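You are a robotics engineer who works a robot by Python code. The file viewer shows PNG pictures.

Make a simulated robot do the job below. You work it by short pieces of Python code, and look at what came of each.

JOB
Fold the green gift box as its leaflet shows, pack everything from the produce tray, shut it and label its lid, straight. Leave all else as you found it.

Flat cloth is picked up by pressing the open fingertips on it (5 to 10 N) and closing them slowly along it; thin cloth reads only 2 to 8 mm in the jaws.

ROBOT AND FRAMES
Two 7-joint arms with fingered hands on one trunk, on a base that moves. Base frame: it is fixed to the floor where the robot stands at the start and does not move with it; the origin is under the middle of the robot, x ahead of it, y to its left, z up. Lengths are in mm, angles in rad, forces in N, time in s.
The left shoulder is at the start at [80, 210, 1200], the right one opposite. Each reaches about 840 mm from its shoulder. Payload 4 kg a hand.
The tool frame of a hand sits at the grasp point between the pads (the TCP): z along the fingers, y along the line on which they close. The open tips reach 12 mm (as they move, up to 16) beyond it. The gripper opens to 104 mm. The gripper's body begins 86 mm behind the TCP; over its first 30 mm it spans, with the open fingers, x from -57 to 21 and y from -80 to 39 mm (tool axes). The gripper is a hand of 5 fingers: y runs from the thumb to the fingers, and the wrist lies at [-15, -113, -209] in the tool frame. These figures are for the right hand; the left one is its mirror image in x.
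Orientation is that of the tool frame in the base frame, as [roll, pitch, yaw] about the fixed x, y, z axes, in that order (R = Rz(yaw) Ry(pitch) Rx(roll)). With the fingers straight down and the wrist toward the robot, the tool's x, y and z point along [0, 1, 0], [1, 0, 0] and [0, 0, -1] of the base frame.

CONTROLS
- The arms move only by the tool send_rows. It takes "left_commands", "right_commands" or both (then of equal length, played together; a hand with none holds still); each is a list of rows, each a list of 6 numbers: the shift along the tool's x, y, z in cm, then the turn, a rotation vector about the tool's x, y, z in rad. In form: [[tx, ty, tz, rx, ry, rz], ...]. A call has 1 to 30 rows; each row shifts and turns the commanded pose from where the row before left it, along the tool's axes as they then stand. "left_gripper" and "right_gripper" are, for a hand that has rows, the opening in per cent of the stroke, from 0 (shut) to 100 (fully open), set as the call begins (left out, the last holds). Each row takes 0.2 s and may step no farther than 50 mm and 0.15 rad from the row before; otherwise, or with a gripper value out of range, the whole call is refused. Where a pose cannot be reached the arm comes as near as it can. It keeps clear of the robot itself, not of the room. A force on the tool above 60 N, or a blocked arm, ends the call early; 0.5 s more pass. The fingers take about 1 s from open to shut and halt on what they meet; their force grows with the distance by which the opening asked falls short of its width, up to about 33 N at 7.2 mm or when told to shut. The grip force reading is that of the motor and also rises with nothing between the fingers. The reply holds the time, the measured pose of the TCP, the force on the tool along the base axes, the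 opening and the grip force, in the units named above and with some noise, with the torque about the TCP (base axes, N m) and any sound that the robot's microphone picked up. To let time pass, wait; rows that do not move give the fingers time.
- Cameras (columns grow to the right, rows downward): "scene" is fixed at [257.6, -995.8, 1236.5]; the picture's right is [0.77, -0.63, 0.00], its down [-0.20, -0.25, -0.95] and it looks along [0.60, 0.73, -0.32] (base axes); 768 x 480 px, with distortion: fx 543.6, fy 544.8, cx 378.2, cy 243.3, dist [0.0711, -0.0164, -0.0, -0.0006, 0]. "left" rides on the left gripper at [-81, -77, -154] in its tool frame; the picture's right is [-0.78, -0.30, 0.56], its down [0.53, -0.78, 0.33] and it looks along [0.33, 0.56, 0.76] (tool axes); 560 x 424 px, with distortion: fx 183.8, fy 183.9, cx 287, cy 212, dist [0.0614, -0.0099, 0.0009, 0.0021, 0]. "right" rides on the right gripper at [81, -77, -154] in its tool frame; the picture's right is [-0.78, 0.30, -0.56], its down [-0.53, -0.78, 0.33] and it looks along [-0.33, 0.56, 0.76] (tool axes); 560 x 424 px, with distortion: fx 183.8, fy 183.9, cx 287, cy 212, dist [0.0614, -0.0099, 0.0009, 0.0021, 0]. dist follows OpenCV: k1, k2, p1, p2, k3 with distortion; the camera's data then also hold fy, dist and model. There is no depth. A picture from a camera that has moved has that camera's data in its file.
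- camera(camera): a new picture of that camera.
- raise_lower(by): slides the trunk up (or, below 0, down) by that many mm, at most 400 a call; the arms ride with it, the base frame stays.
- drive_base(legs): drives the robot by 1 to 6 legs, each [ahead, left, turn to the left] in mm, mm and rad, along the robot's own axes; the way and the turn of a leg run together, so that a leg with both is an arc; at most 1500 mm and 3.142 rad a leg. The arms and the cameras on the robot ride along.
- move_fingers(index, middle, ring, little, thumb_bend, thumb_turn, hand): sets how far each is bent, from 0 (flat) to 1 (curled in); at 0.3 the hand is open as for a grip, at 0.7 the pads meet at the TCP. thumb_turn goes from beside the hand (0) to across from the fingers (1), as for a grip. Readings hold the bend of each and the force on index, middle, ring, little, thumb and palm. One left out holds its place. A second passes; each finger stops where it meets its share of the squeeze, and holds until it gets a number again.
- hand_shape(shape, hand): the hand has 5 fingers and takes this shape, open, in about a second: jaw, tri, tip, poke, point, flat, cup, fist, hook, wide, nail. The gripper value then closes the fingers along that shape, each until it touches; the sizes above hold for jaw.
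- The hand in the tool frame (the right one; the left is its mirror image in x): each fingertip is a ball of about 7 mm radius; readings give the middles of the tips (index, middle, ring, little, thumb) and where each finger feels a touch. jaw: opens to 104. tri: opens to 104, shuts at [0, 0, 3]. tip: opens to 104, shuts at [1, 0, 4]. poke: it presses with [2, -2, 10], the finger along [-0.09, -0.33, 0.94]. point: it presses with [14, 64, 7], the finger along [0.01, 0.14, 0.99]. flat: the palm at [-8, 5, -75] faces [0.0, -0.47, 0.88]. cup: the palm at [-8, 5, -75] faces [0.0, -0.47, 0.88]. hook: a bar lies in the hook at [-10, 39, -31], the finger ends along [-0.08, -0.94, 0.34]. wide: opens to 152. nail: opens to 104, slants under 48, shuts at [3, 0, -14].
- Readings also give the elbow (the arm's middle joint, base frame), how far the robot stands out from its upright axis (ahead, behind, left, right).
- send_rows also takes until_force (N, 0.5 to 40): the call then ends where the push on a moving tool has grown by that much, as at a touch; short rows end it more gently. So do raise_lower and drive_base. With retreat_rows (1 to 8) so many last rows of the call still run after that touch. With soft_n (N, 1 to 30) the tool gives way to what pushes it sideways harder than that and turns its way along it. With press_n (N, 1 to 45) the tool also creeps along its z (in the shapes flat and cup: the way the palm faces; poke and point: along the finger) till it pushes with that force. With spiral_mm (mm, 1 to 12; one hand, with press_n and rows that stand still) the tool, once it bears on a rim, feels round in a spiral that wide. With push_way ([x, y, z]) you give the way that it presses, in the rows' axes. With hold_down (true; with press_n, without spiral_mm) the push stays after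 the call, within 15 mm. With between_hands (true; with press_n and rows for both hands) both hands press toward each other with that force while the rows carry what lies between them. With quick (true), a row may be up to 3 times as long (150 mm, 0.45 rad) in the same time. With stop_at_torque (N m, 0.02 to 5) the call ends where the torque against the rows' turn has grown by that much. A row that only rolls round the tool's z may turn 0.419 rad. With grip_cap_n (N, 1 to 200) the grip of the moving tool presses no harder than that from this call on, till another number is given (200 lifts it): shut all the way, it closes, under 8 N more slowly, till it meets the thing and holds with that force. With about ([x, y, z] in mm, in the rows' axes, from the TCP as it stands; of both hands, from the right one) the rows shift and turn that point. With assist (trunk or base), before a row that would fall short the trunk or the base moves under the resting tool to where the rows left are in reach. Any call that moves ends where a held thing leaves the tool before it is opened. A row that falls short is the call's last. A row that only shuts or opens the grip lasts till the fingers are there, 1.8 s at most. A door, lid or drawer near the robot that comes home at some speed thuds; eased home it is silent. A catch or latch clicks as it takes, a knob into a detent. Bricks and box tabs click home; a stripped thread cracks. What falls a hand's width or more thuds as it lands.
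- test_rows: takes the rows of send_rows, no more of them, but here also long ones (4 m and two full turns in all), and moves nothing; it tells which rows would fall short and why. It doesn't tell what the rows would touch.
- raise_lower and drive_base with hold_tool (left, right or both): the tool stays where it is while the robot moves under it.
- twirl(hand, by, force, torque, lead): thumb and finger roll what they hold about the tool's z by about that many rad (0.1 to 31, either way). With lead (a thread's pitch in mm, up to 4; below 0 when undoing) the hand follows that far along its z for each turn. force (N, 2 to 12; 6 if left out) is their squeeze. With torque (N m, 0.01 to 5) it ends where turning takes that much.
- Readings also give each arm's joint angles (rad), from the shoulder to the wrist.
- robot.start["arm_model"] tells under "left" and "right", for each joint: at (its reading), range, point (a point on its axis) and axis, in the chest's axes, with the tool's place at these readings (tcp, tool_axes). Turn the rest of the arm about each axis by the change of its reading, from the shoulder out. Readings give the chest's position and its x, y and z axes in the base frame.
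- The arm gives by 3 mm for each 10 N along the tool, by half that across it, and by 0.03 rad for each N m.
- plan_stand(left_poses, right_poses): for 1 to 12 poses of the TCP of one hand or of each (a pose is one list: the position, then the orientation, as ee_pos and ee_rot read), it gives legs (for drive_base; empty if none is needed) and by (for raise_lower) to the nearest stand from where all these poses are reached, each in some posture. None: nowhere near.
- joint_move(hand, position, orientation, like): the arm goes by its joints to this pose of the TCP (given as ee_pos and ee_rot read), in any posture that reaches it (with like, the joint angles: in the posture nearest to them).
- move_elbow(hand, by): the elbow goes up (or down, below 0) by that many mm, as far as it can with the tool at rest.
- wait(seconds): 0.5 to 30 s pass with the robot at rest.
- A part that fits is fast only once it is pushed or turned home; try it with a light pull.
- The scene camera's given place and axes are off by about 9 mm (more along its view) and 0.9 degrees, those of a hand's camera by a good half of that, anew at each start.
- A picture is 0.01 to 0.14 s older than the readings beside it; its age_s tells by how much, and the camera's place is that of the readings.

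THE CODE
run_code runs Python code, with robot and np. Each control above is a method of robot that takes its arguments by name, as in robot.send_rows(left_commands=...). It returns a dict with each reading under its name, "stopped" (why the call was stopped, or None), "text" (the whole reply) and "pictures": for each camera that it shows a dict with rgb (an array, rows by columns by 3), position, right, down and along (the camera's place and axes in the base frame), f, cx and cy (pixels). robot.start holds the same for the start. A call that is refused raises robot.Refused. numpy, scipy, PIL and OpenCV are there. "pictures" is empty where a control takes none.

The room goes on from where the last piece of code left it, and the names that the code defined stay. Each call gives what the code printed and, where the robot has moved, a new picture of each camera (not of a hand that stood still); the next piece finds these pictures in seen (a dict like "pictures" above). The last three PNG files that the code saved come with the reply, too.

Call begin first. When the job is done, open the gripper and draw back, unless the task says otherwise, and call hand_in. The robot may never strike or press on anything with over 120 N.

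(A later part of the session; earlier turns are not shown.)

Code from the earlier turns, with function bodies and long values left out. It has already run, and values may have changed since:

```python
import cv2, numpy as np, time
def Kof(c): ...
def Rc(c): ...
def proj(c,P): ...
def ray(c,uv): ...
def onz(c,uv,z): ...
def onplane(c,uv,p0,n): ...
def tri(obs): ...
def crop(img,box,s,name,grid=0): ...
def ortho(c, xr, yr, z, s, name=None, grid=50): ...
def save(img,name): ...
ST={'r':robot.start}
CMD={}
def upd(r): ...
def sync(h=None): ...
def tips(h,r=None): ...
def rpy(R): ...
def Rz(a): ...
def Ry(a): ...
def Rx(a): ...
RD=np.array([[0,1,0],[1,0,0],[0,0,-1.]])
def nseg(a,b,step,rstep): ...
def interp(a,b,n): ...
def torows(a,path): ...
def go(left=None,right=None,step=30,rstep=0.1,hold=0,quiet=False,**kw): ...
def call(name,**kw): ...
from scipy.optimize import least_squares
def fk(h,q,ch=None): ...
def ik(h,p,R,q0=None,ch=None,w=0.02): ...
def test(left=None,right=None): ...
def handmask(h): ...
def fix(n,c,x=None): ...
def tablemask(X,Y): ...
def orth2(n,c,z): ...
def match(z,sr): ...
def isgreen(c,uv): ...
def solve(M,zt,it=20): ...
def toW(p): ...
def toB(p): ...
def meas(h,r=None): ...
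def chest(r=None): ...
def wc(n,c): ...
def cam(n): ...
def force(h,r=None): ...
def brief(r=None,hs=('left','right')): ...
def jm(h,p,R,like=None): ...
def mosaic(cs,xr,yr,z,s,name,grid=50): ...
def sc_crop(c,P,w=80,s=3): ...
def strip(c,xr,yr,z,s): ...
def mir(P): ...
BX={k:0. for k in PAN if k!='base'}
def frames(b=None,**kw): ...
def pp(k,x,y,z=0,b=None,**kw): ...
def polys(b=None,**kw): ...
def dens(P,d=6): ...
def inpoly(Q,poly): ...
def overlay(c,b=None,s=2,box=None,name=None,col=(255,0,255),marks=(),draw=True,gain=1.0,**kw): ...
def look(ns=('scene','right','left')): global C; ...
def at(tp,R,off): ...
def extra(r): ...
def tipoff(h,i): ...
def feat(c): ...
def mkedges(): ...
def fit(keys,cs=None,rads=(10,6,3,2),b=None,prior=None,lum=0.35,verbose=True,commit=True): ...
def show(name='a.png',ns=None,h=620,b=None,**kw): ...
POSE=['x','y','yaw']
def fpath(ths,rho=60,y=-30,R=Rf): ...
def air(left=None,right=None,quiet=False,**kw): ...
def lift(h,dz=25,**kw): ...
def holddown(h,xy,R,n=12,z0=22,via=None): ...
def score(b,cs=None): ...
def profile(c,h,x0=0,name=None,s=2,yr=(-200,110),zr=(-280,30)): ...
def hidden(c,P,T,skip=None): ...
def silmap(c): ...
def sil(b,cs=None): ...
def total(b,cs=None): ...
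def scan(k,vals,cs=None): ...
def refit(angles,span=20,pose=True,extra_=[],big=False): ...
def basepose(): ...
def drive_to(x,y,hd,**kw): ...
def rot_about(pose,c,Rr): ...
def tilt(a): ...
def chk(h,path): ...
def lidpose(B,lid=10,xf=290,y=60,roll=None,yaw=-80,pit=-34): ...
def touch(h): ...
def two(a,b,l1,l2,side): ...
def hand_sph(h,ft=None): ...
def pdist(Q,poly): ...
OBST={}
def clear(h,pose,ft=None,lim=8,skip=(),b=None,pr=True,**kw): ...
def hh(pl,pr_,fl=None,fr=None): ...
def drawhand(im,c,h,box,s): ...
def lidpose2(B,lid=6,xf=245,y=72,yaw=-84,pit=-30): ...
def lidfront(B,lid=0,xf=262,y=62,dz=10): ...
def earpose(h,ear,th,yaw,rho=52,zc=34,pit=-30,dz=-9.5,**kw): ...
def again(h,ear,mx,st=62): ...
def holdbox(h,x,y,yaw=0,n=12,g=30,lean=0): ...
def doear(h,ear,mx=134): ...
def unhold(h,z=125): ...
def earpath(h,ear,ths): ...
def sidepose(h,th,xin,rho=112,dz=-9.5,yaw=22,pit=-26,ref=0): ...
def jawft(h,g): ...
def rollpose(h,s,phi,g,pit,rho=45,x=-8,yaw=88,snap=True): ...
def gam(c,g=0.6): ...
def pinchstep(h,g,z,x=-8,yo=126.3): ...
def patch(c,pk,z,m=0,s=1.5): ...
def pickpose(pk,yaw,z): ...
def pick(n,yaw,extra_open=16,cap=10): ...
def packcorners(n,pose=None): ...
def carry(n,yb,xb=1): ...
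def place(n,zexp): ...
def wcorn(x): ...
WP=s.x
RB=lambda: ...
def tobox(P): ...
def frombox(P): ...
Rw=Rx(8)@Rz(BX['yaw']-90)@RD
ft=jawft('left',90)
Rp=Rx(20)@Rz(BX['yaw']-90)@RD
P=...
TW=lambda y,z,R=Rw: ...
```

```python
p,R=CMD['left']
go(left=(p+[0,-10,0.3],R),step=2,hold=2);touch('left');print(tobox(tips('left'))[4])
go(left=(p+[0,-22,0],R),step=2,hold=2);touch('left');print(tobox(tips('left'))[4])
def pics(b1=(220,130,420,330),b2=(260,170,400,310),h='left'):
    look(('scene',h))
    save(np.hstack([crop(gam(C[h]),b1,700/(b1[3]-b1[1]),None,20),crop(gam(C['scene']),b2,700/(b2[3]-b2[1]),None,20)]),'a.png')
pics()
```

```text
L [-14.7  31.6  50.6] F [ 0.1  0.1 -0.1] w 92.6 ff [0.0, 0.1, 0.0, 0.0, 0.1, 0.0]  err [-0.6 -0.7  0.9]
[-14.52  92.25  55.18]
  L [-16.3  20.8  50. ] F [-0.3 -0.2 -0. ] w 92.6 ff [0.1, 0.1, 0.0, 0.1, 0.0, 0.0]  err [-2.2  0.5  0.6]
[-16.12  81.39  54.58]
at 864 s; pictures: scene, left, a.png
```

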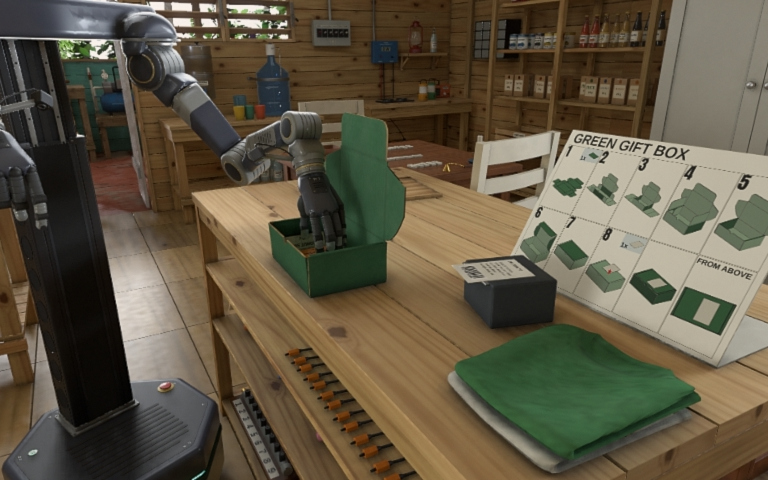

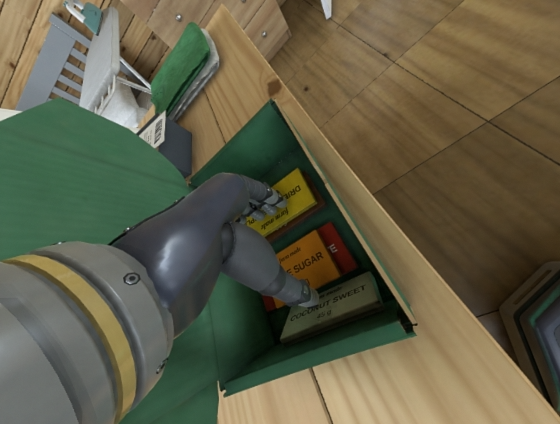

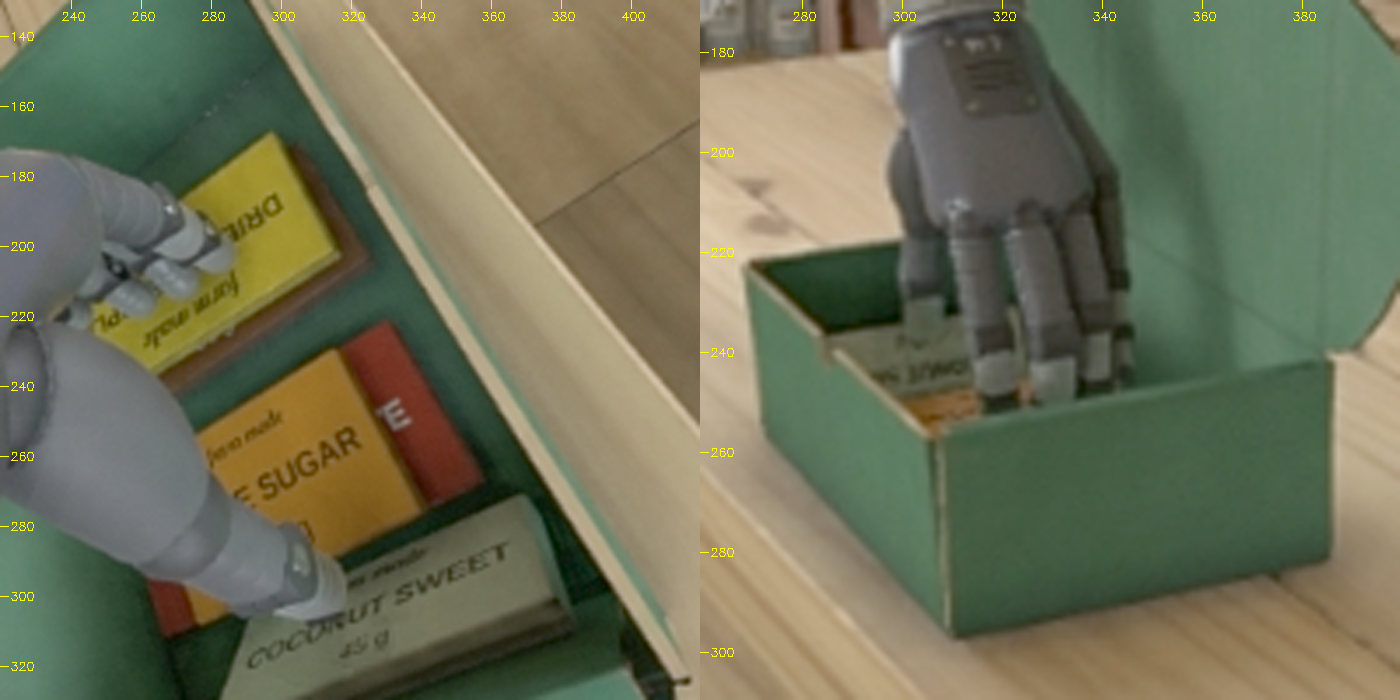

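```python
print(tipoff('left',4))
Rw2=Rx(12)@Rz(BX['yaw']-90)@RD
air(left=[TW(95,66,Rw2),TW(101,62,Rw2)],step=10,hold=3);touch('left');print(tobox(tips('left')))
go(left=TW(103.5,59,Rw2),step=1,hold=3);touch('left');print(tobox(tips('left'))[4])
go(left=CMD['left'],hold=14,press_n=3,push_way=list(CMD['left'][1].T@[0,0,-1.]));touch('left');print(tobox(tips('left')),tipoff('left',4))
pics()
```

```text
[ -1.1 -55.    3. ]
  L [-15.4  41.1  54.8] F [-0.7 -0.2  0.2] w 92.5 ff [0.1, 0.0, 0.0, 0.0, 0.2, 0.0]  err [1.7 0.3 1.3]
   left_touch: [-, -, -, -, [-4.5, -61.7, 8.8]]
[[-20.75  -5.15  39.57]
 [ -3.95  -4.65  39.66]
 [ 12.52  -5.68  44.54]
 [ 28.64  -7.69  60.35]
 [-15.3  101.26  63.25]]
  L [-15.3  42.2  52.1] F [-0.  -2.   0.7] w 92.0 ff [0.0, 0.0, 0.0, 0.1, 1.6, 0.0]  err [ 1.8 -1.1  1.6]
   left_touch: [-, -, -, -, [-3.2, -61.4, 8.8]]
[-13.93 101.28  60.53]
  L [-17.1  42.5  45.4] F [-0.  -0.5  2. ] w 91.5 ff [0.8, 0.1, 0.0, 0.1, 2.1, 0.0]  err [0. 0. 0.]
   left_touch: [[-10.2, 58.9, 8.9], -, -, -, [-0.6, -54.7, 9.1]]
[[-21.8   -3.88  31.54]
 [ -5.59  -3.31  30.44]
 [ 10.87  -4.31  35.35]
 [ 26.96  -6.26  51.2 ]
 [-16.59 103.14  53.79]] [ -0.6 -55.5   3. ]
at 871 s; pictures: scene, left, a.png
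```

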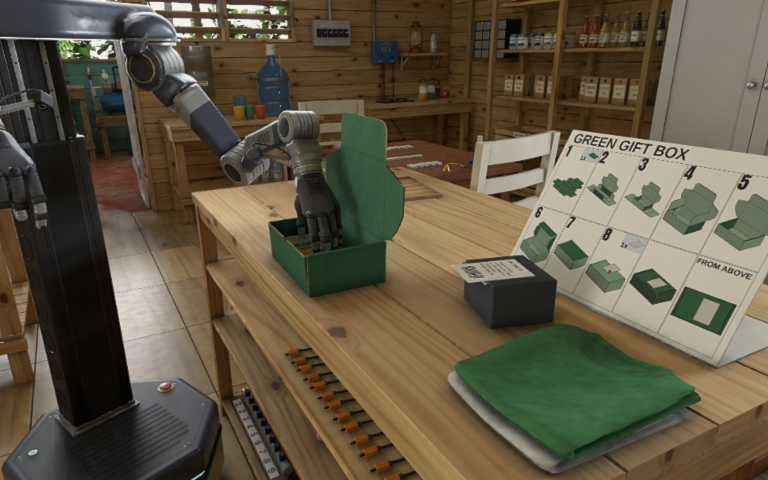

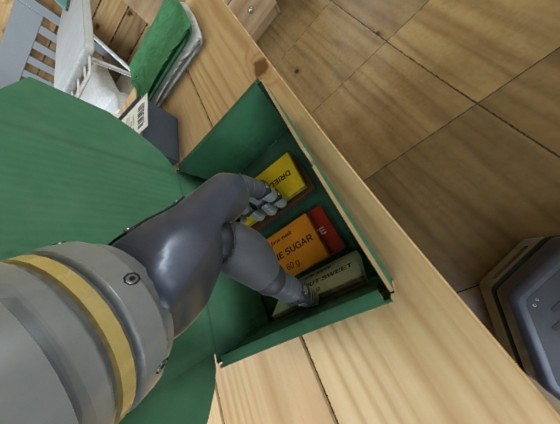

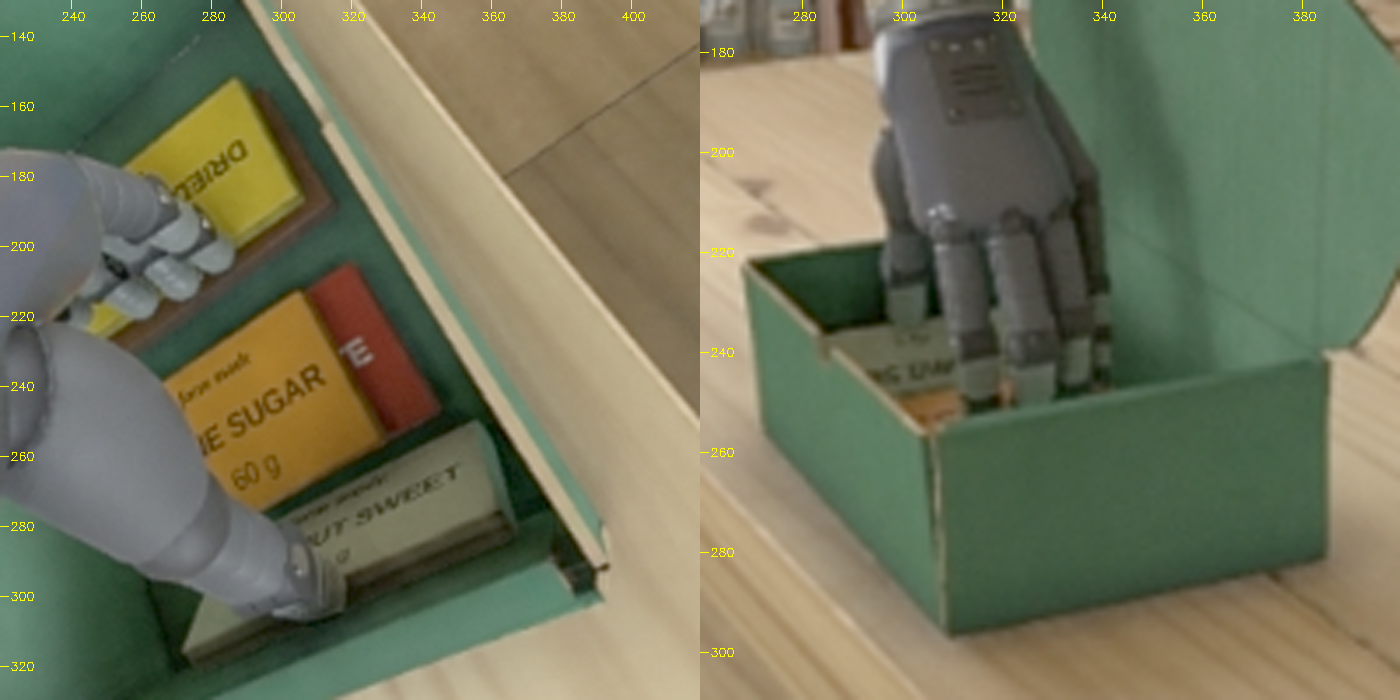

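```python
t0=tips('left')[4];Rw3=Rx(5)@Rz(BX['yaw']-90)@RD;off=tipoff('left',4)
path=[at(t0+[0,-0.5,-0.5],Rw3,off),at(t0+[0,-10,0],Rw3,off)]
go(left=path,step=1.5,rstep=0.03,hold=2,press_n=3.5,push_way=list(Rw3.T@[0,0,-1.]));touch('left');print(tobox(tips('left'))[[0,4]])
p,R=CMD['left']
if ST['r']['left_finger forces'][4]>1.5 and tips('left')[4][2]>52.5:
    go(left=(p+[0,-12,0],R),step=1.5,hold=2,press_n=3.5,push_way=list(Rw3.T@[0,0,-1.]));touch('left');print(tobox(tips('left'))[[0,4]])
pics()
```

```text
L [-16.7  32.4  50.9] F [-0.2  1.2  3.8] w 92.0 ff [0.0, 0.1, 0.0, 0.1, 4.9, 0.1]  err [0. 0. 0.]
   left_touch: [-, -, -, -, [3.7, -61.4, 8.0]]
[[-22.39 -14.81  42.05]
 [-15.39  93.06  54.73]]
  L [-17.1  20.7  53.5] F [-0.6 -0.2  3.8] w 91.5 ff [0.0, 0.1, 0.0, 0.0, 4.6, 0.0]  err [0. 0. 0.]
   left_touch: [-, -, -, -, [-1.0, -59.4, 8.9]]
[[-22.79 -26.56  44.75]
 [-15.89  79.46  55.83]]
at 877 s; pictures: scene, left, a.png
```

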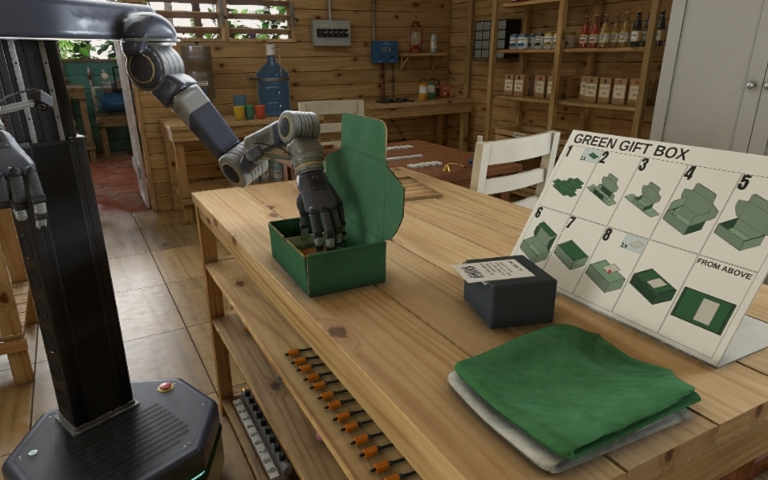

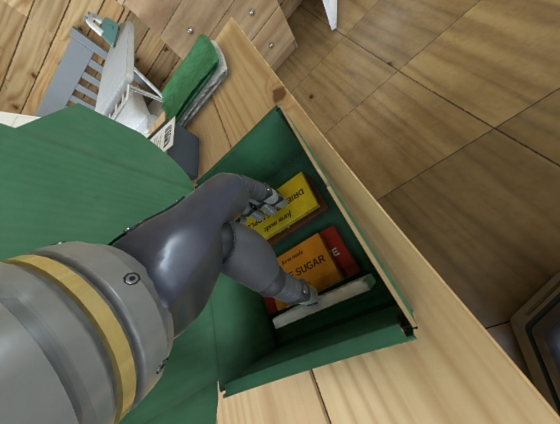

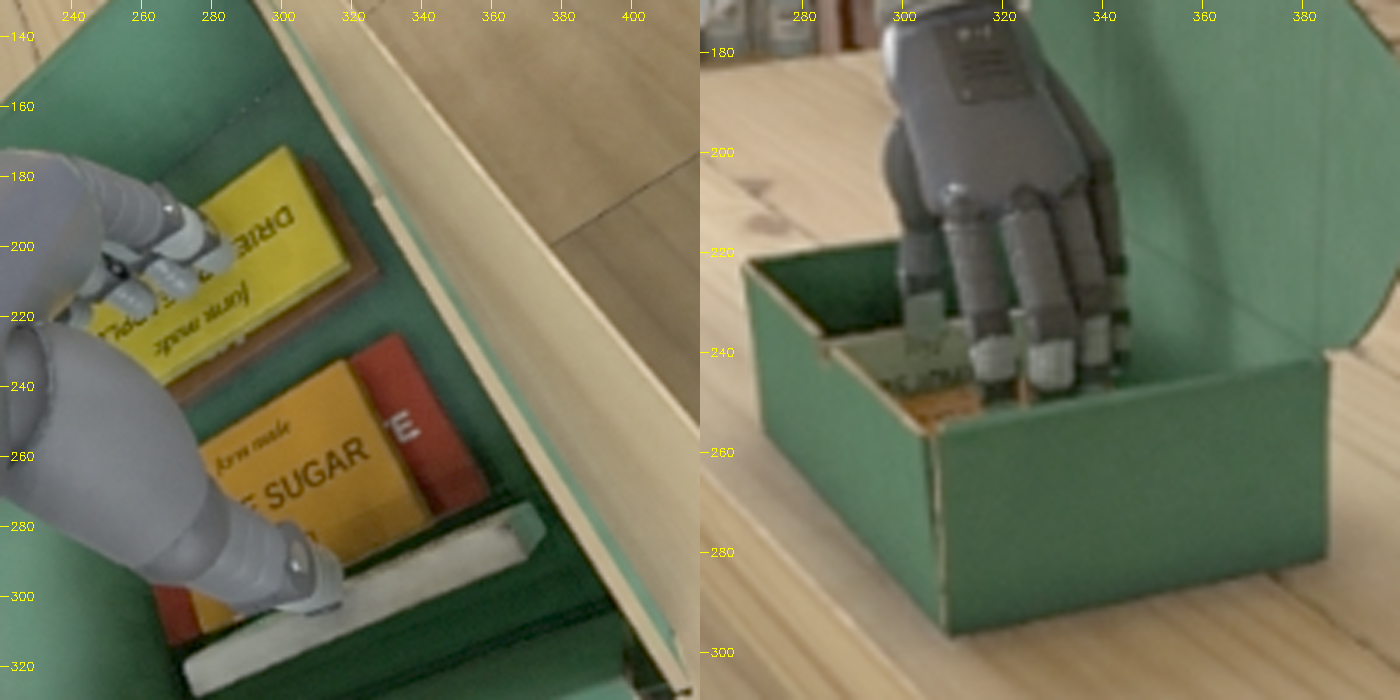

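```python
p,R=CMD['left']
go(left=(p+[0,-13,-0.5],R),step=1.5,hold=2,press_n=2.5,push_way=list(Rw3.T@[0,0,-1.]));touch('left');print(tobox(tips('left'))[[0,4]])
p,R=CMD['left']
go(left=[(p+[0,-1,8],R),(p+[0,10,30],R)],step=4,hold=3)
pics()
refit([],pose=True)
```

```text
L [-18.    8.8  53.1] F [ 0.8 -0.1  1.5] w 90.5 ff [0.1, 0.1, 0.0, 0.0, 1.6, 0.1]  err [0. 0. 0.]
   left_touch: [-, -, -, -, [-3.8, -59.2, 10.0]]
[[-23.88 -38.41  44.41]
 [-16.47  66.94  55.01]]
  L [-17.1  17.8  83. ] F [-0.1  0.2 -0. ] w 93.8 ff [0.0, 0.1, 0.0, 0.0, 0.0, 0.1]  err [ 1.  -1.  -0.1]
fit x=3.7(0.2) y=-2.1(0.2) yaw=-0.6(0.1) inl 532 / 747
at 882 s; pictures: scene, left, a.png
```

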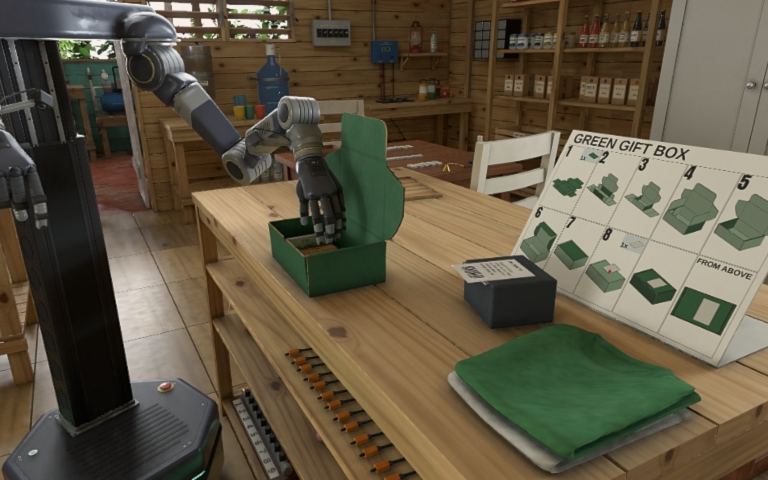

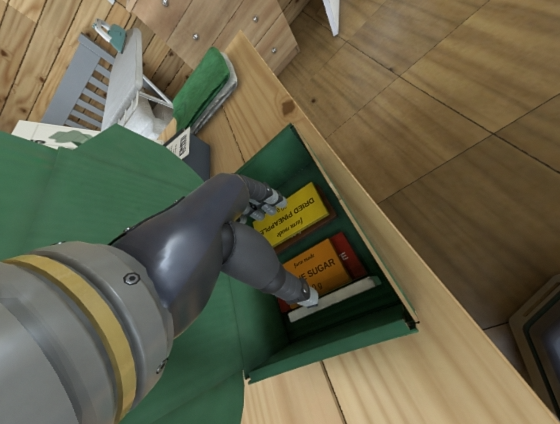

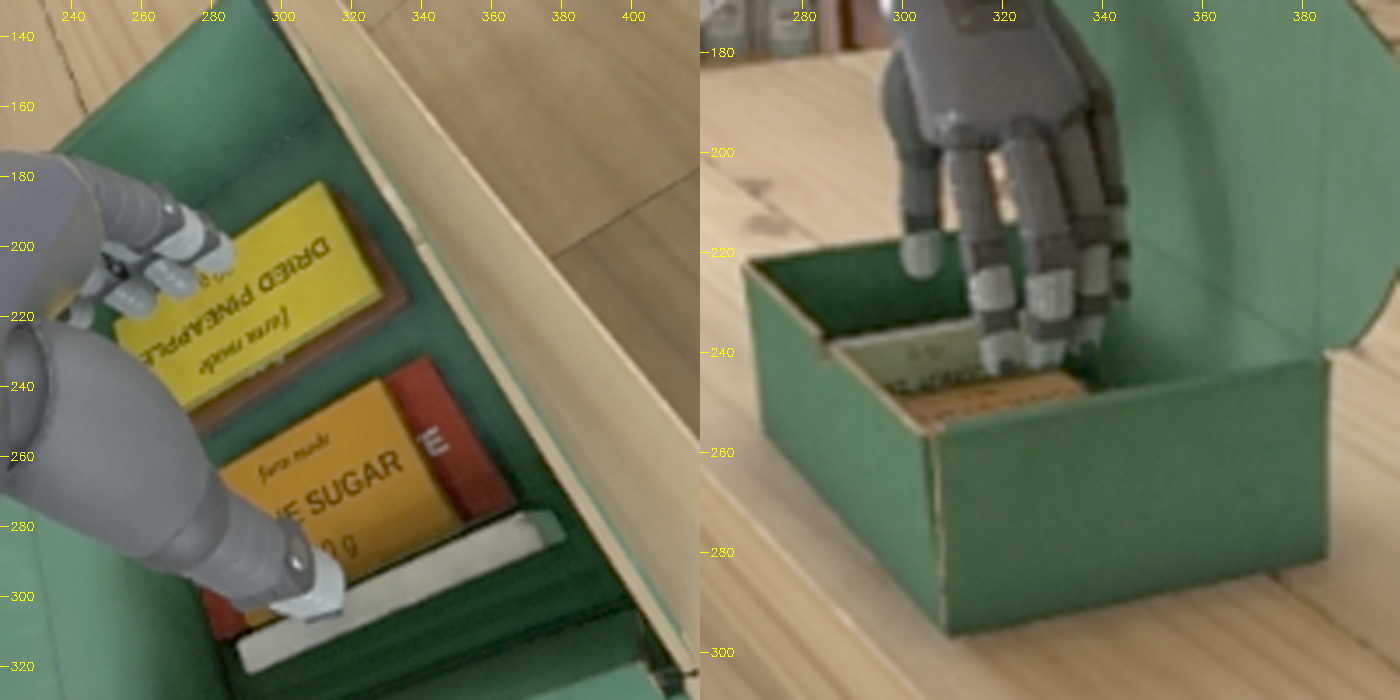

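```python
print(total(BX),total(dict(BX,x=-1.1,y=-4,yaw=0)))
b2=fit(POSE+['B','lid','F'],b=dict(BX,x=-1.1,y=-4,yaw=0),rads=(4,3,2),commit=False);print(total(b2))
BX.update(b2)
c=C['left']
uv=np.array([[220+530/3.5,130+510/3.5],[220+547/3.5,130+540/3.5],[220+237/3.5,130+642/3.5],[220+247/3.5,130+673/3.5]])
print(tobox(onz(c,uv,47)))
uv=np.array([[220+381/3.5,130+380/3.5],[220+462/3.5,130+523/3.5],[220+428/3.5,130+356/3.5],[220+517/3.5,130+506/3.5]])
print(tobox(onz(c,uv[:2],26)),tobox(onz(c,uv[2:],13)))
C={k:gam(v) for k,v in C.items()};show()
```

```text
14586.190949269007 14384.820362540468
fit x=3.9(0.2) y=-2.2(0.2) yaw=-0.5(0.1) B=91.9(0.5) lid=-4.4(0.7) F=85.2(0.2) inl 566 / 774
14569.997836834667
[[-72.75  78.94  47.  ]
 [-72.59  86.75  47.  ]
 [ 28.4   79.7   47.  ]
 [ 28.25  88.51  47.  ]]
[[-47.75  22.65  26.  ]
 [-49.69  73.89  26.  ]] [[-63.97  19.39  13.  ]
 [-64.76  74.82  13.  ]]
at 882 s; pictures: a.png
```

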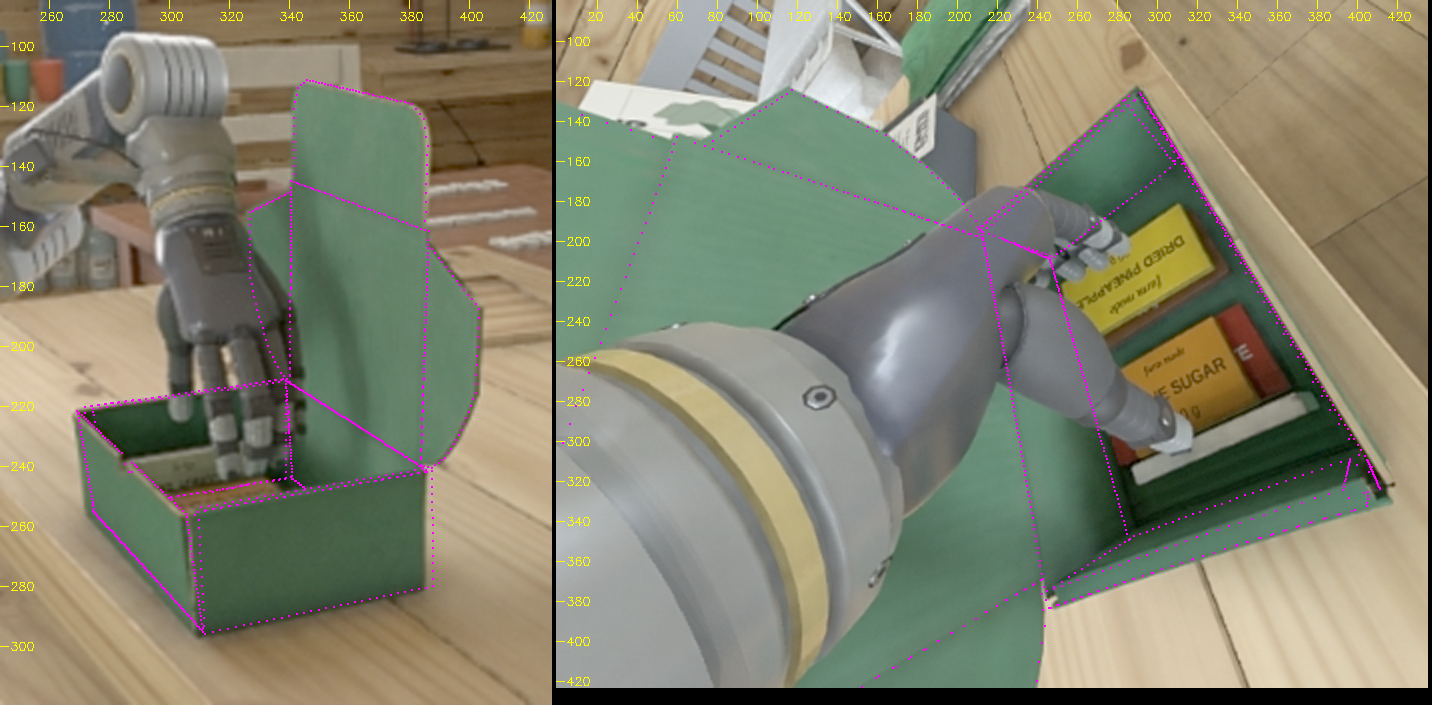

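```python
BX.update(x=-1.3,y=-3.0,yaw=-0.2,F=89,B=89,lid=0)
print(tobox(onz(c,np.array([[220+530/3.5,130+510/3.5],[220+547/3.5,130+540/3.5],[220+237/3.5,130+642/3.5],[220+247/3.5,130+673/3.5]]),47)))
def TP(y,z,t,g):
    R=Rx(t)@Rz(BX['yaw']-90)@RD;return at(frombox([-19,y,z]),R,jawft('left',g)[4])
for y,z,t,g in [(99,60,2,90),(99,41,2,90),(86,41,2,90),(84,41,3,70),(83,41,4,55),(83,41,6,42),(82,41,8,30),(81,41,12,20),(81,41,15,10)]:
    P=TP(y,z,t,g);ft=jawft('left',g);clear('left',P,ft,lim=10,skip=('base','table'));print('      ',tobox(P[0]+ft@P[1].T)[1])
```

```text
[[-67.11  80.15  47.  ]
 [-66.92  87.96  47.  ]
 [ 34.04  80.4   47.  ]
 [ 33.93  89.21  47.  ]]
   [-20.  42.  61.] {} eFL:thumb 6; eFL:thumb_tip 7; sL:thumb 9; sL:thumb_tip 10; pL:thumb 5; iL:thumb 3; iL:thumb_tip 4
       [-8.3  -9.08 54.72]
   [-20.  42.  42.] {} eFL:thumb 4; eFL:thumb_tip 7; sL:thumb 7; sL:thumb_tip 10; pL:thumb 3; iL:thumb 1; iL:thumb_tip 4
       [-8.3  -9.08 35.72]
   [-20.  29.  42.] {} 
       [ -8.3  -22.08  35.72]
   [-20.  37.  41.] {} pL:thumb 10; iL:thumb 10
       [-8.3  -3.4  34.92]
   [-20.  44.  41.] {} pL:thumb 7; iL:thumb 7
       [-8.3  11.13 34.47]
   [-20.  50.  40.] {} pL:thumb 5; iL:thumb 5
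       [-8.3  24.72 33.36]
   [-20.  56.  40.] {} pL:thumb 5; iL:thumb 5
       [-8.3  36.26 33.05]
   [-20.  60.  40.] {} pL:thumb 8; iL:thumb 8
       [-8.3  46.   32.02]
   [-20.  65.  40.] {} pL:thumb 10; iL:thumb 10
       [-8.3  56.47 32.86]
at 882 s; pictures: none, as the robot has not moved
```

```python
air(left=[TP(99,80,3,90),TP(99,58,3,90)],step=10,hold=3,left_gripper=90);print(tobox(tips('left'))[[1,4]])
r=go(left=TP(99,41,3,90),step=2.5,hold=2,until_force=3);touch('left');print(tobox(tips('left'))[[1,4]])
if not r.get('stopped'):
    r=go(left=TP(86,41,3,90),step=2,hold=3);touch('left');print(tobox(tips('left'))[[1,4]])
pics()
```

```text
L [-21.4  41.6  58. ] F [0.5 0.3 0.3] w 93.8 ff [0.0, 0.1, 0.1, 0.0, 0.1, 0.0]  err [-1.  -0.2  0.3]
[[-10.36  -8.77  50.93]
 [-20.54  98.14  58.53]]
  L [-20.2  42.2  42.4] F [ 0.4 -0.  -0.2] w 93.8 ff [0.0, 0.0, 0.0, 0.1, 0.0, 0.1]  err [0.2 0.5 1.7]
[[ -9.07  -8.08  35.33]
 [-19.46  98.81  42.93]]
  L [-19.5  29.2  43.3] F [0.1 0.1 0. ] w 93.8 ff [0.1, 0.0, 0.0, 0.1, 0.1, 0.0]  err [1.  0.4 2.6]
[[ -8.29 -21.11  36.23]
 [-18.69  85.77  43.83]]
at 889 s; pictures: scene, left, a.png
```

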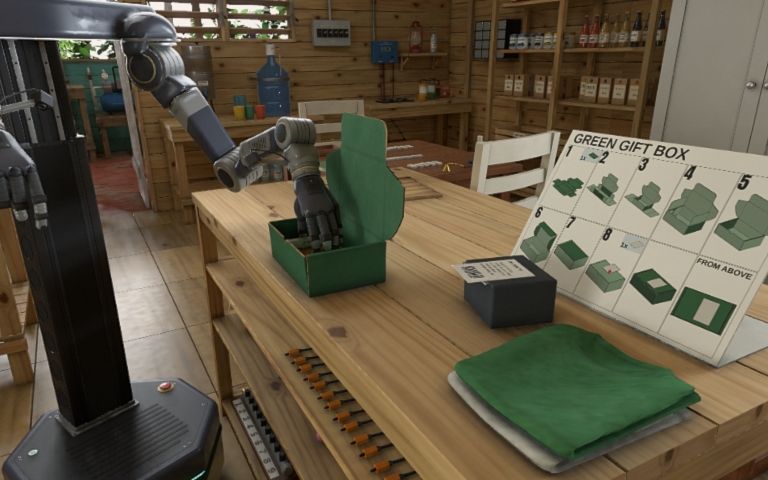

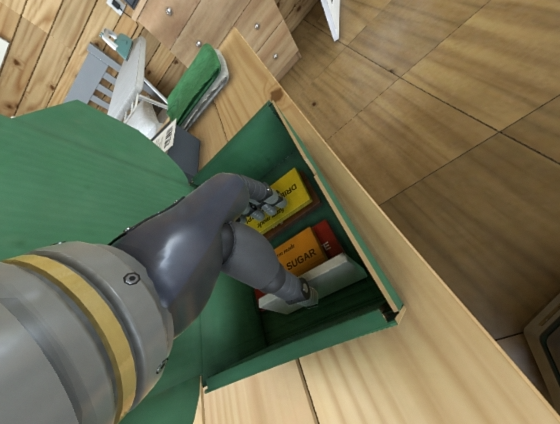

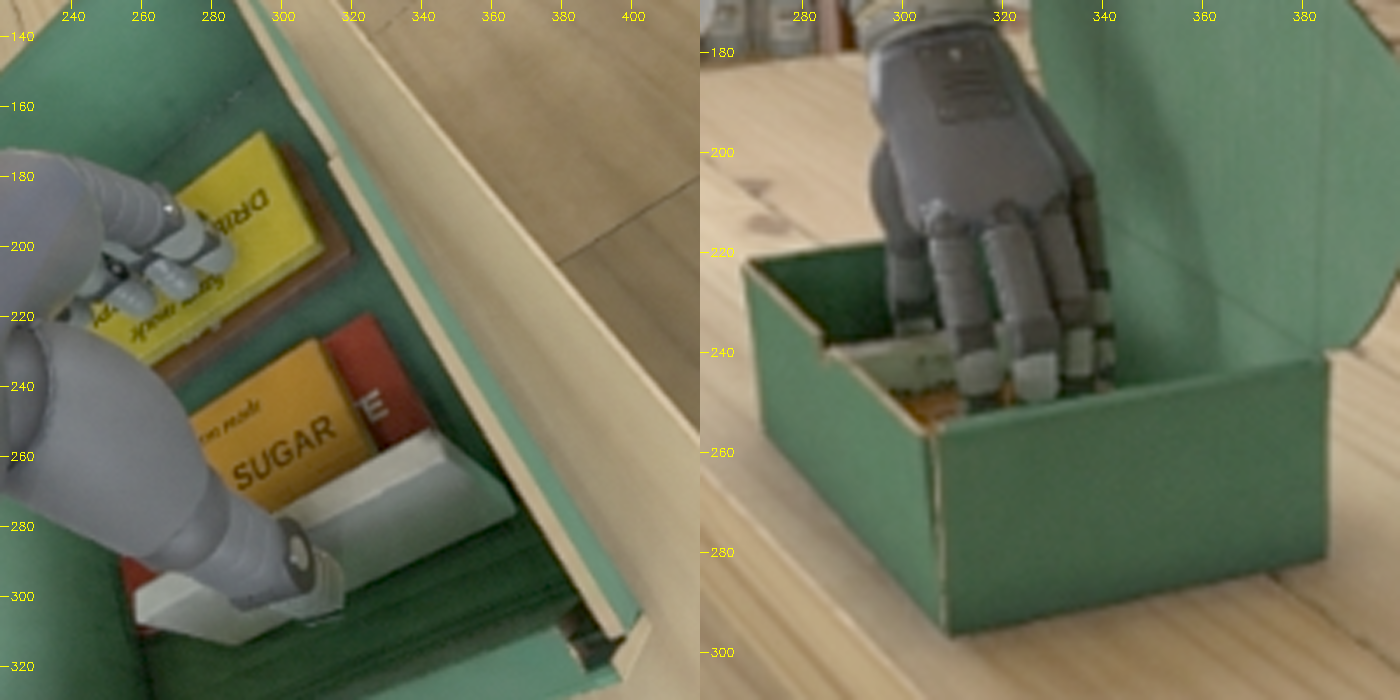

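```python
sync('left');gprev=90
for g,t,y in [(78,3,85),(66,3.5,85),(54,4,85),(43,4.5,84),(33,5,83),(24,7,82.5),(16,9,82)]:
    P=TP(y,41,t,g)
    go(left=P,step=6,hold=1,quiet=True)
    r=go(left=P,hold=1,left_gripper=g,quiet=True)
    print(g,tobox(tips('left'))[[1,4]].round(1).tolist(),r['left_finger forces'],force('left').round(1))
    if max(r['left_finger forces'])>3: break
pics()
```

```text
78 [[-8.9, -9.3, 34.5], [-20.8, 86.8, 40.0]] [0.0, 0.0, 0.0, 0.1, 0.0, 0.1] [-0.1  0.3  0.3]
66 [[-8.8, 0.6, 33.9], [-19.7, 84.3, 40.0]] [0.0, 0.1, 0.0, 0.0, 0.1, 0.0] [-0.   0.5 -0.1]
54 [[-9.1, 14.0, 33.6], [-19.7, 83.3, 39.7]] [0.0, 0.0, 0.0, 0.0, 0.1, 0.0] [-0.1 -0.   0.2]
43 [[-10.0, 23.1, 34.1], [-20.9, 82.0, 39.0]] [0.0, 0.0, 0.0, 0.1, 0.0, 0.0] [-0.1  0.2  0.2]
33 [[-8.2, 33.1, 34.2], [-19.9, 81.8, 39.4]] [0.1, 0.0, 0.0, 0.1, 0.1, 0.0] [0.1 0.  0. ]
24 [[-8.5, 41.3, 34.2], [-19.4, 79.5, 40.7]] [0.0, 0.0, 0.1, 0.1, 0.0, 0.1] [-0.   0.2 -0. ]
16 [[-7.8, 48.6, 32.8], [-19.3, 80.0, 40.8]] [0.0, 0.0, 0.0, 0.0, 0.0, 0.0] [ 0.1  0.2 -0. ]
at 901 s; pictures: scene, left, a.png
```

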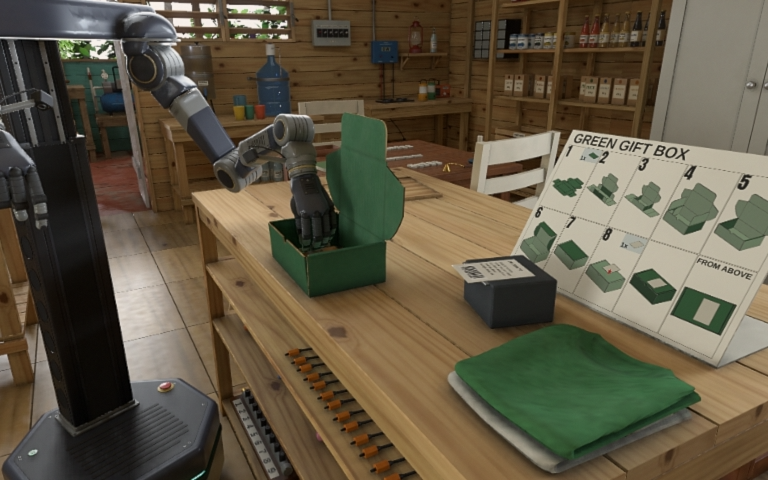

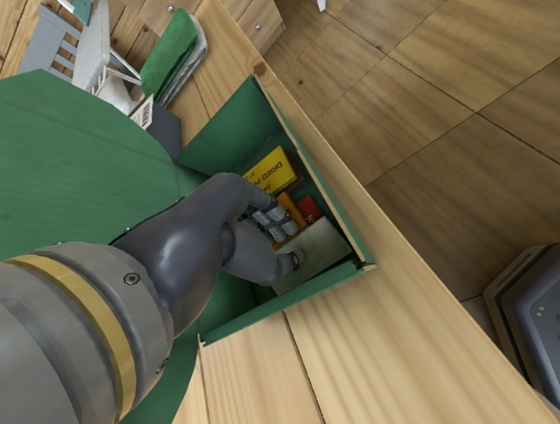

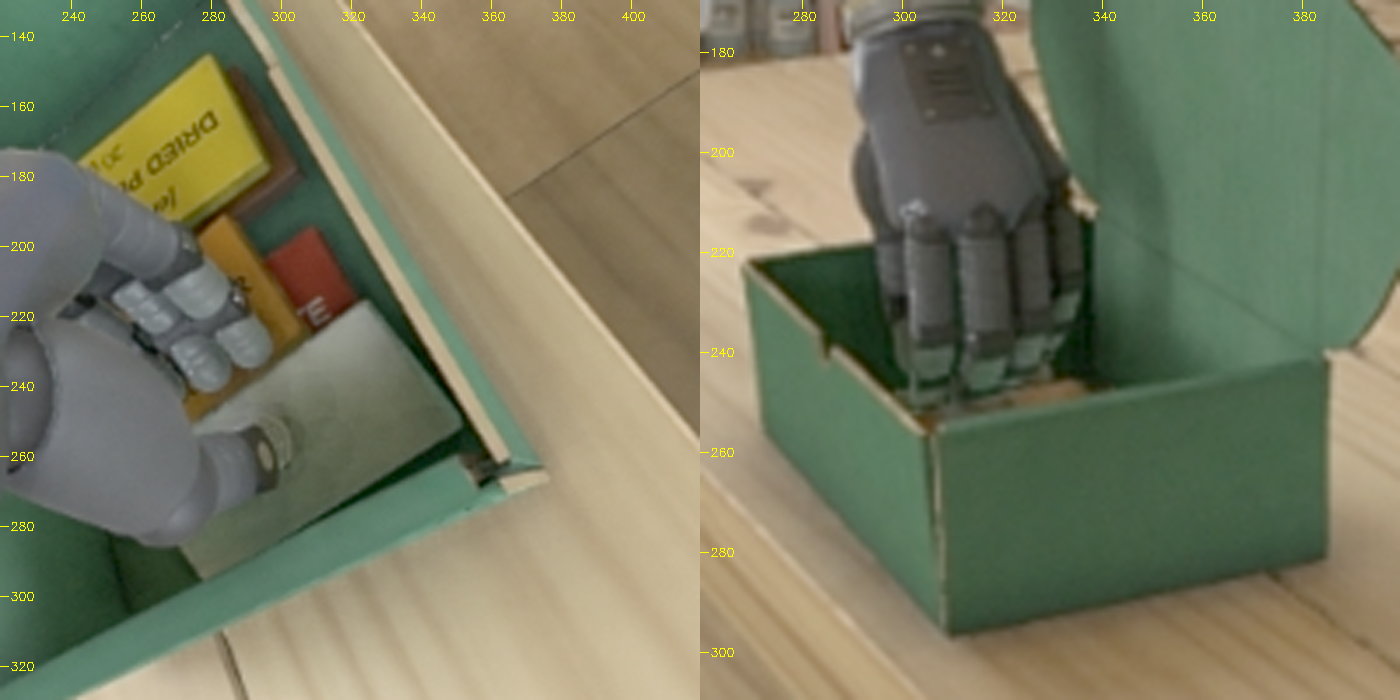

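```python
p,R=CMD['left']
go(left=[(p+[0,-4,20],R),(np.array([-25,30,120.]),Rz(-90)@RD)],step=10,hold=3)
go(left=CMD['left'],left_gripper=60,hold=3,quiet=True)
c1=cam('left')
air(left=(np.array([-20,-40,125.]),Rz(-90)@RD),hold=3)
c2=cam('left')
save(np.hstack([crop(gam(c1),(260,190,420,350),4.4,None,20),crop(gam(c2),(290,220,450,380),4.4,None,20)]),'a.png')
```

```text
L [-24.7  29.9 119.2] F [ 0.1 -0.1  0.4] w 17.6 ff [0.1, 0.0, 0.0, 0.0, 0.0, 0.0]  err [ 0.3 -0.1 -0.8]
  L [-20.6 -39.8 123.4] F [-0.3  0.4  0.1] w 61.1 ff [0.0, 0.1, 0.0, 0.1, 0.0, 0.0]  err [-0.6  0.2 -1.6]
at 907 s; pictures: scene, left, a.png
```

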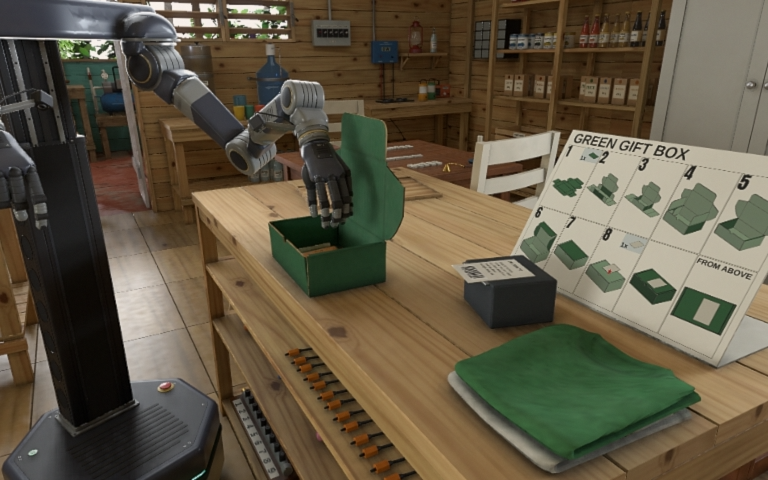

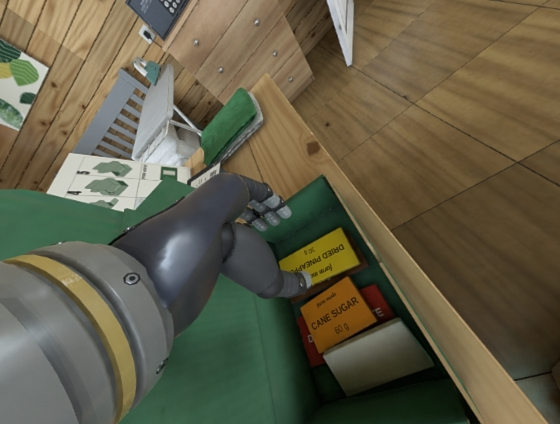

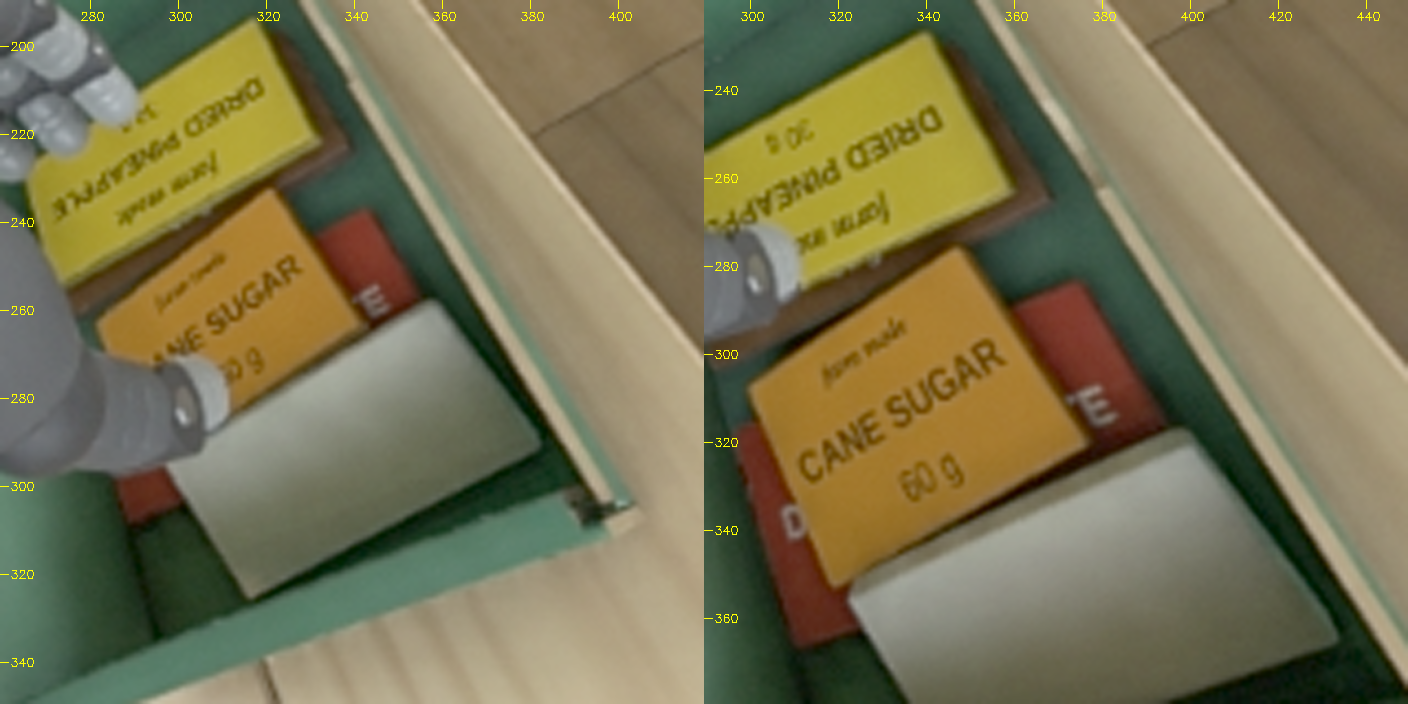

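```python
f1=lambda u,v:(260+u/4.4-.5,190+v/4.4-.5); f2=lambda u,v:(290+(u-704)/4.4-.5,220+v/4.4-.5)
o1=np.array([f1(435,298),f1(167,468),f1(251,600),f1(541,447)]);o2=np.array([f2(1192,445),f2(850,598),(np.nan,np.nan),f2(1340,642)])
def res(x):
    P=wcorn(x);r=np.r_[(proj(c1,P)-o1).ravel(),(proj(c2,P)-o2).ravel()];return r[~np.isnan(r)]
s=least_squares(res,[-17,75,20,0,-25]);print(s.x,np.abs(s.fun).max());WP=s.x;print(tobox(wcorn(WP)))
for a,b in (((274,188),(962,245)),((368,324),(1092,445)),((95,322),(747,387)),((368,208),(1080,280)),((120,525),(795,648)),((320,143),(1015,190)),((350,148),(1052,200)),((258,18),(930,30))):
    p,e=tri([(c1,f1(*a)),(c2,f2(*b))]);print(tobox(p),e)
```

```text
[-15.76  78.93  18.58   4.42 -25.6 ] 1.3012566719356187
[[-62.65  57.64  28.3 ]
 [ 36.43  65.65  28.3 ]
 [ 33.16 106.1    8.86]
 [-65.92  98.1    8.86]]
[-32.21  -3.25  15.95] [0.3, 0.3]
[-39.93  52.26  17.15] [1.0, 1.0]
[52.64  8.13 19.66] [0.6, 0.6]
[-56.28  16.37   7.22] [0.3, 0.3]
[68.86 72.97 12.38] [0.7, 0.7]
[-53.1  -12.19   9.5 ] [0.1, 0.1]
[-60.99  -5.69   7.34] [0.2, 0.2]
[-55.89 -68.65  15.66] [0.2, 0.2]
at 907 s; pictures: none, as the robot has not moved
```

```python
call('move_fingers',hand='left',index=.92,middle=.92,ring=.92,little=.92,thumb_bend=.27,thumb_turn=1.0);call('wait',seconds=0.5)
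print(ST['r']['left_fingertips'])
Rt=Rx(12)@Rz(BX['yaw']-90)@RD
TT=lambda x,y,z: at(frombox([x,y,z]),Rt,tipoff('left',4))
for y,z in((101,60),(102,18),(85,16)):
    clear('left',TT(-25,y,z),lim=10,skip=('base','table'))
N,P,r_=hand_sph('left');P0=TT(-25,102,16);Wp=tobox(P@P0[1].T+P0[0]);k=[i for i,n in enumerate(N) if not n.startswith('thumb')];print((Wp[k,2]-r_[k]).min())
test(left=[TT(-25,100,120),TT(-25,102,16),TT(-25,80,16)])
```

```text
[[-4.3, -16.1, -23.7], [9.5, -17.2, -34.2], [23.8, -19.8, -35.7], [35.4, -8.0, -18.3], [0.3, -62.6, 1.0]]
   [-26.  37.  48.] {} eFL:thumb_tip 4; eFL:thumb 7; sL:thumb_tip 7; sL:thumb 10; pL:thumb 6; iL:thumb_tip 1; iL:thumb 4
   [-26.  38.   6.] {} eFL:thumb_tip 4; eFL:thumb 6; sL:thumb_tip 7; sL:thumb 9; iL:thumb_tip 0; iL:thumb 3
   [-27.  21.   4.] {} 
15.500865807602878
TEST every row is in reach
left fingertips at the last pose, as now bent (base frame): [[787.0, -76.0, 847.0], [800.0, -80.0, 858.0], [815.0, -81.0, 860.0], [825.0, -92.0, 842.0], [802.0, -28.0, 834.0]]
at 909 s; pictures: scene, left
```

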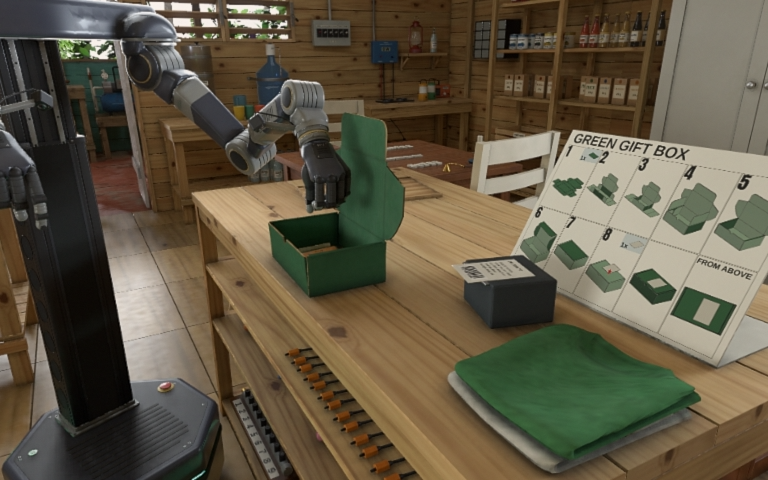

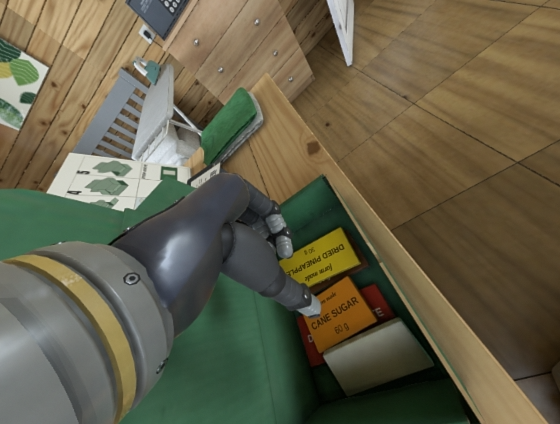

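```python
call('hand_shape',hand='left',shape='fist');print(ST['r']['left_fingertips'],ST['r']['left_bend'])
call('move_fingers',hand='left',thumb_bend=.25,thumb_turn=1.0);call('wait',seconds=0.5)
print(ST['r']['left_fingertips'],ST['r']['left_bend'],ST['r']['left_finger forces'])
def lowest(h,P0,ex='thumb'):
    N,P,r_=hand_sph(h);Wp=tobox(P@P0[1].T+P0[0]);k=[i for i,n in enumerate(N) if not n.startswith(ex)];j=k[int(np.argmin(Wp[k,2]-r_[k]))];return N[j],Wp[j].round(),round(Wp[j,2]-r_[j],1)
for t in (5,8,12):
    Rt=Rx(t)@Rz(BX['yaw']-90)@RD
    clear('left',TT(-25,102,18),lim=10,skip=('base','table'));print(lowest('left',TT(-25,102,16)))
```

```text
[[-6.2, -6.1, -55.8], [9.6, -5.8, -56.2], [25.5, -10.7, -57.1], [36.0, -10.4, -58.8], [-20.8, 20.4, -20.2]] [0.99, 0.99, 0.96, 0.95, 0.89, 0.65]
[[-6.4, -6.8, -58.6], [9.1, -6.6, -57.8], [24.9, -10.9, -59.0], [37.1, -10.8, -65.8], [-0.1, -62.7, 0.2]] [1.0, 1.0, 0.98, 0.98, 0.3, 0.98] [0.0, 0.1, 0.0, 0.1, 0.0, 0.0]
   [-26.  37.  13.] {} eFL:thumb_tip 4; eFL:thumb 4; sL:thumb_tip 7; sL:thumb 7; pL:thumb 10; iL:thumb_tip 0; iL:thumb 1
('middle', array([-15.,  -0.,  39.]), np.float64(29.8))
   [-26.  37.   9.] {} eFL:thumb_tip 4; eFL:thumb 5; sL:thumb_tip 7; sL:thumb 8; iL:thumb_tip 0; iL:thumb 2
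('middle', array([-15.,  -2.,  34.]), np.float64(24.4))
   [-26.  38.   5.] {} eFL:thumb_tip 4; eFL:thumb 6; sL:thumb_tip 7; sL:thumb 9; iL:thumb_tip 0; iL:thumb 3
('middle', array([-15.,  -3.,  27.]), np.float64(17.2))
at 912 s; pictures: scene, left
```

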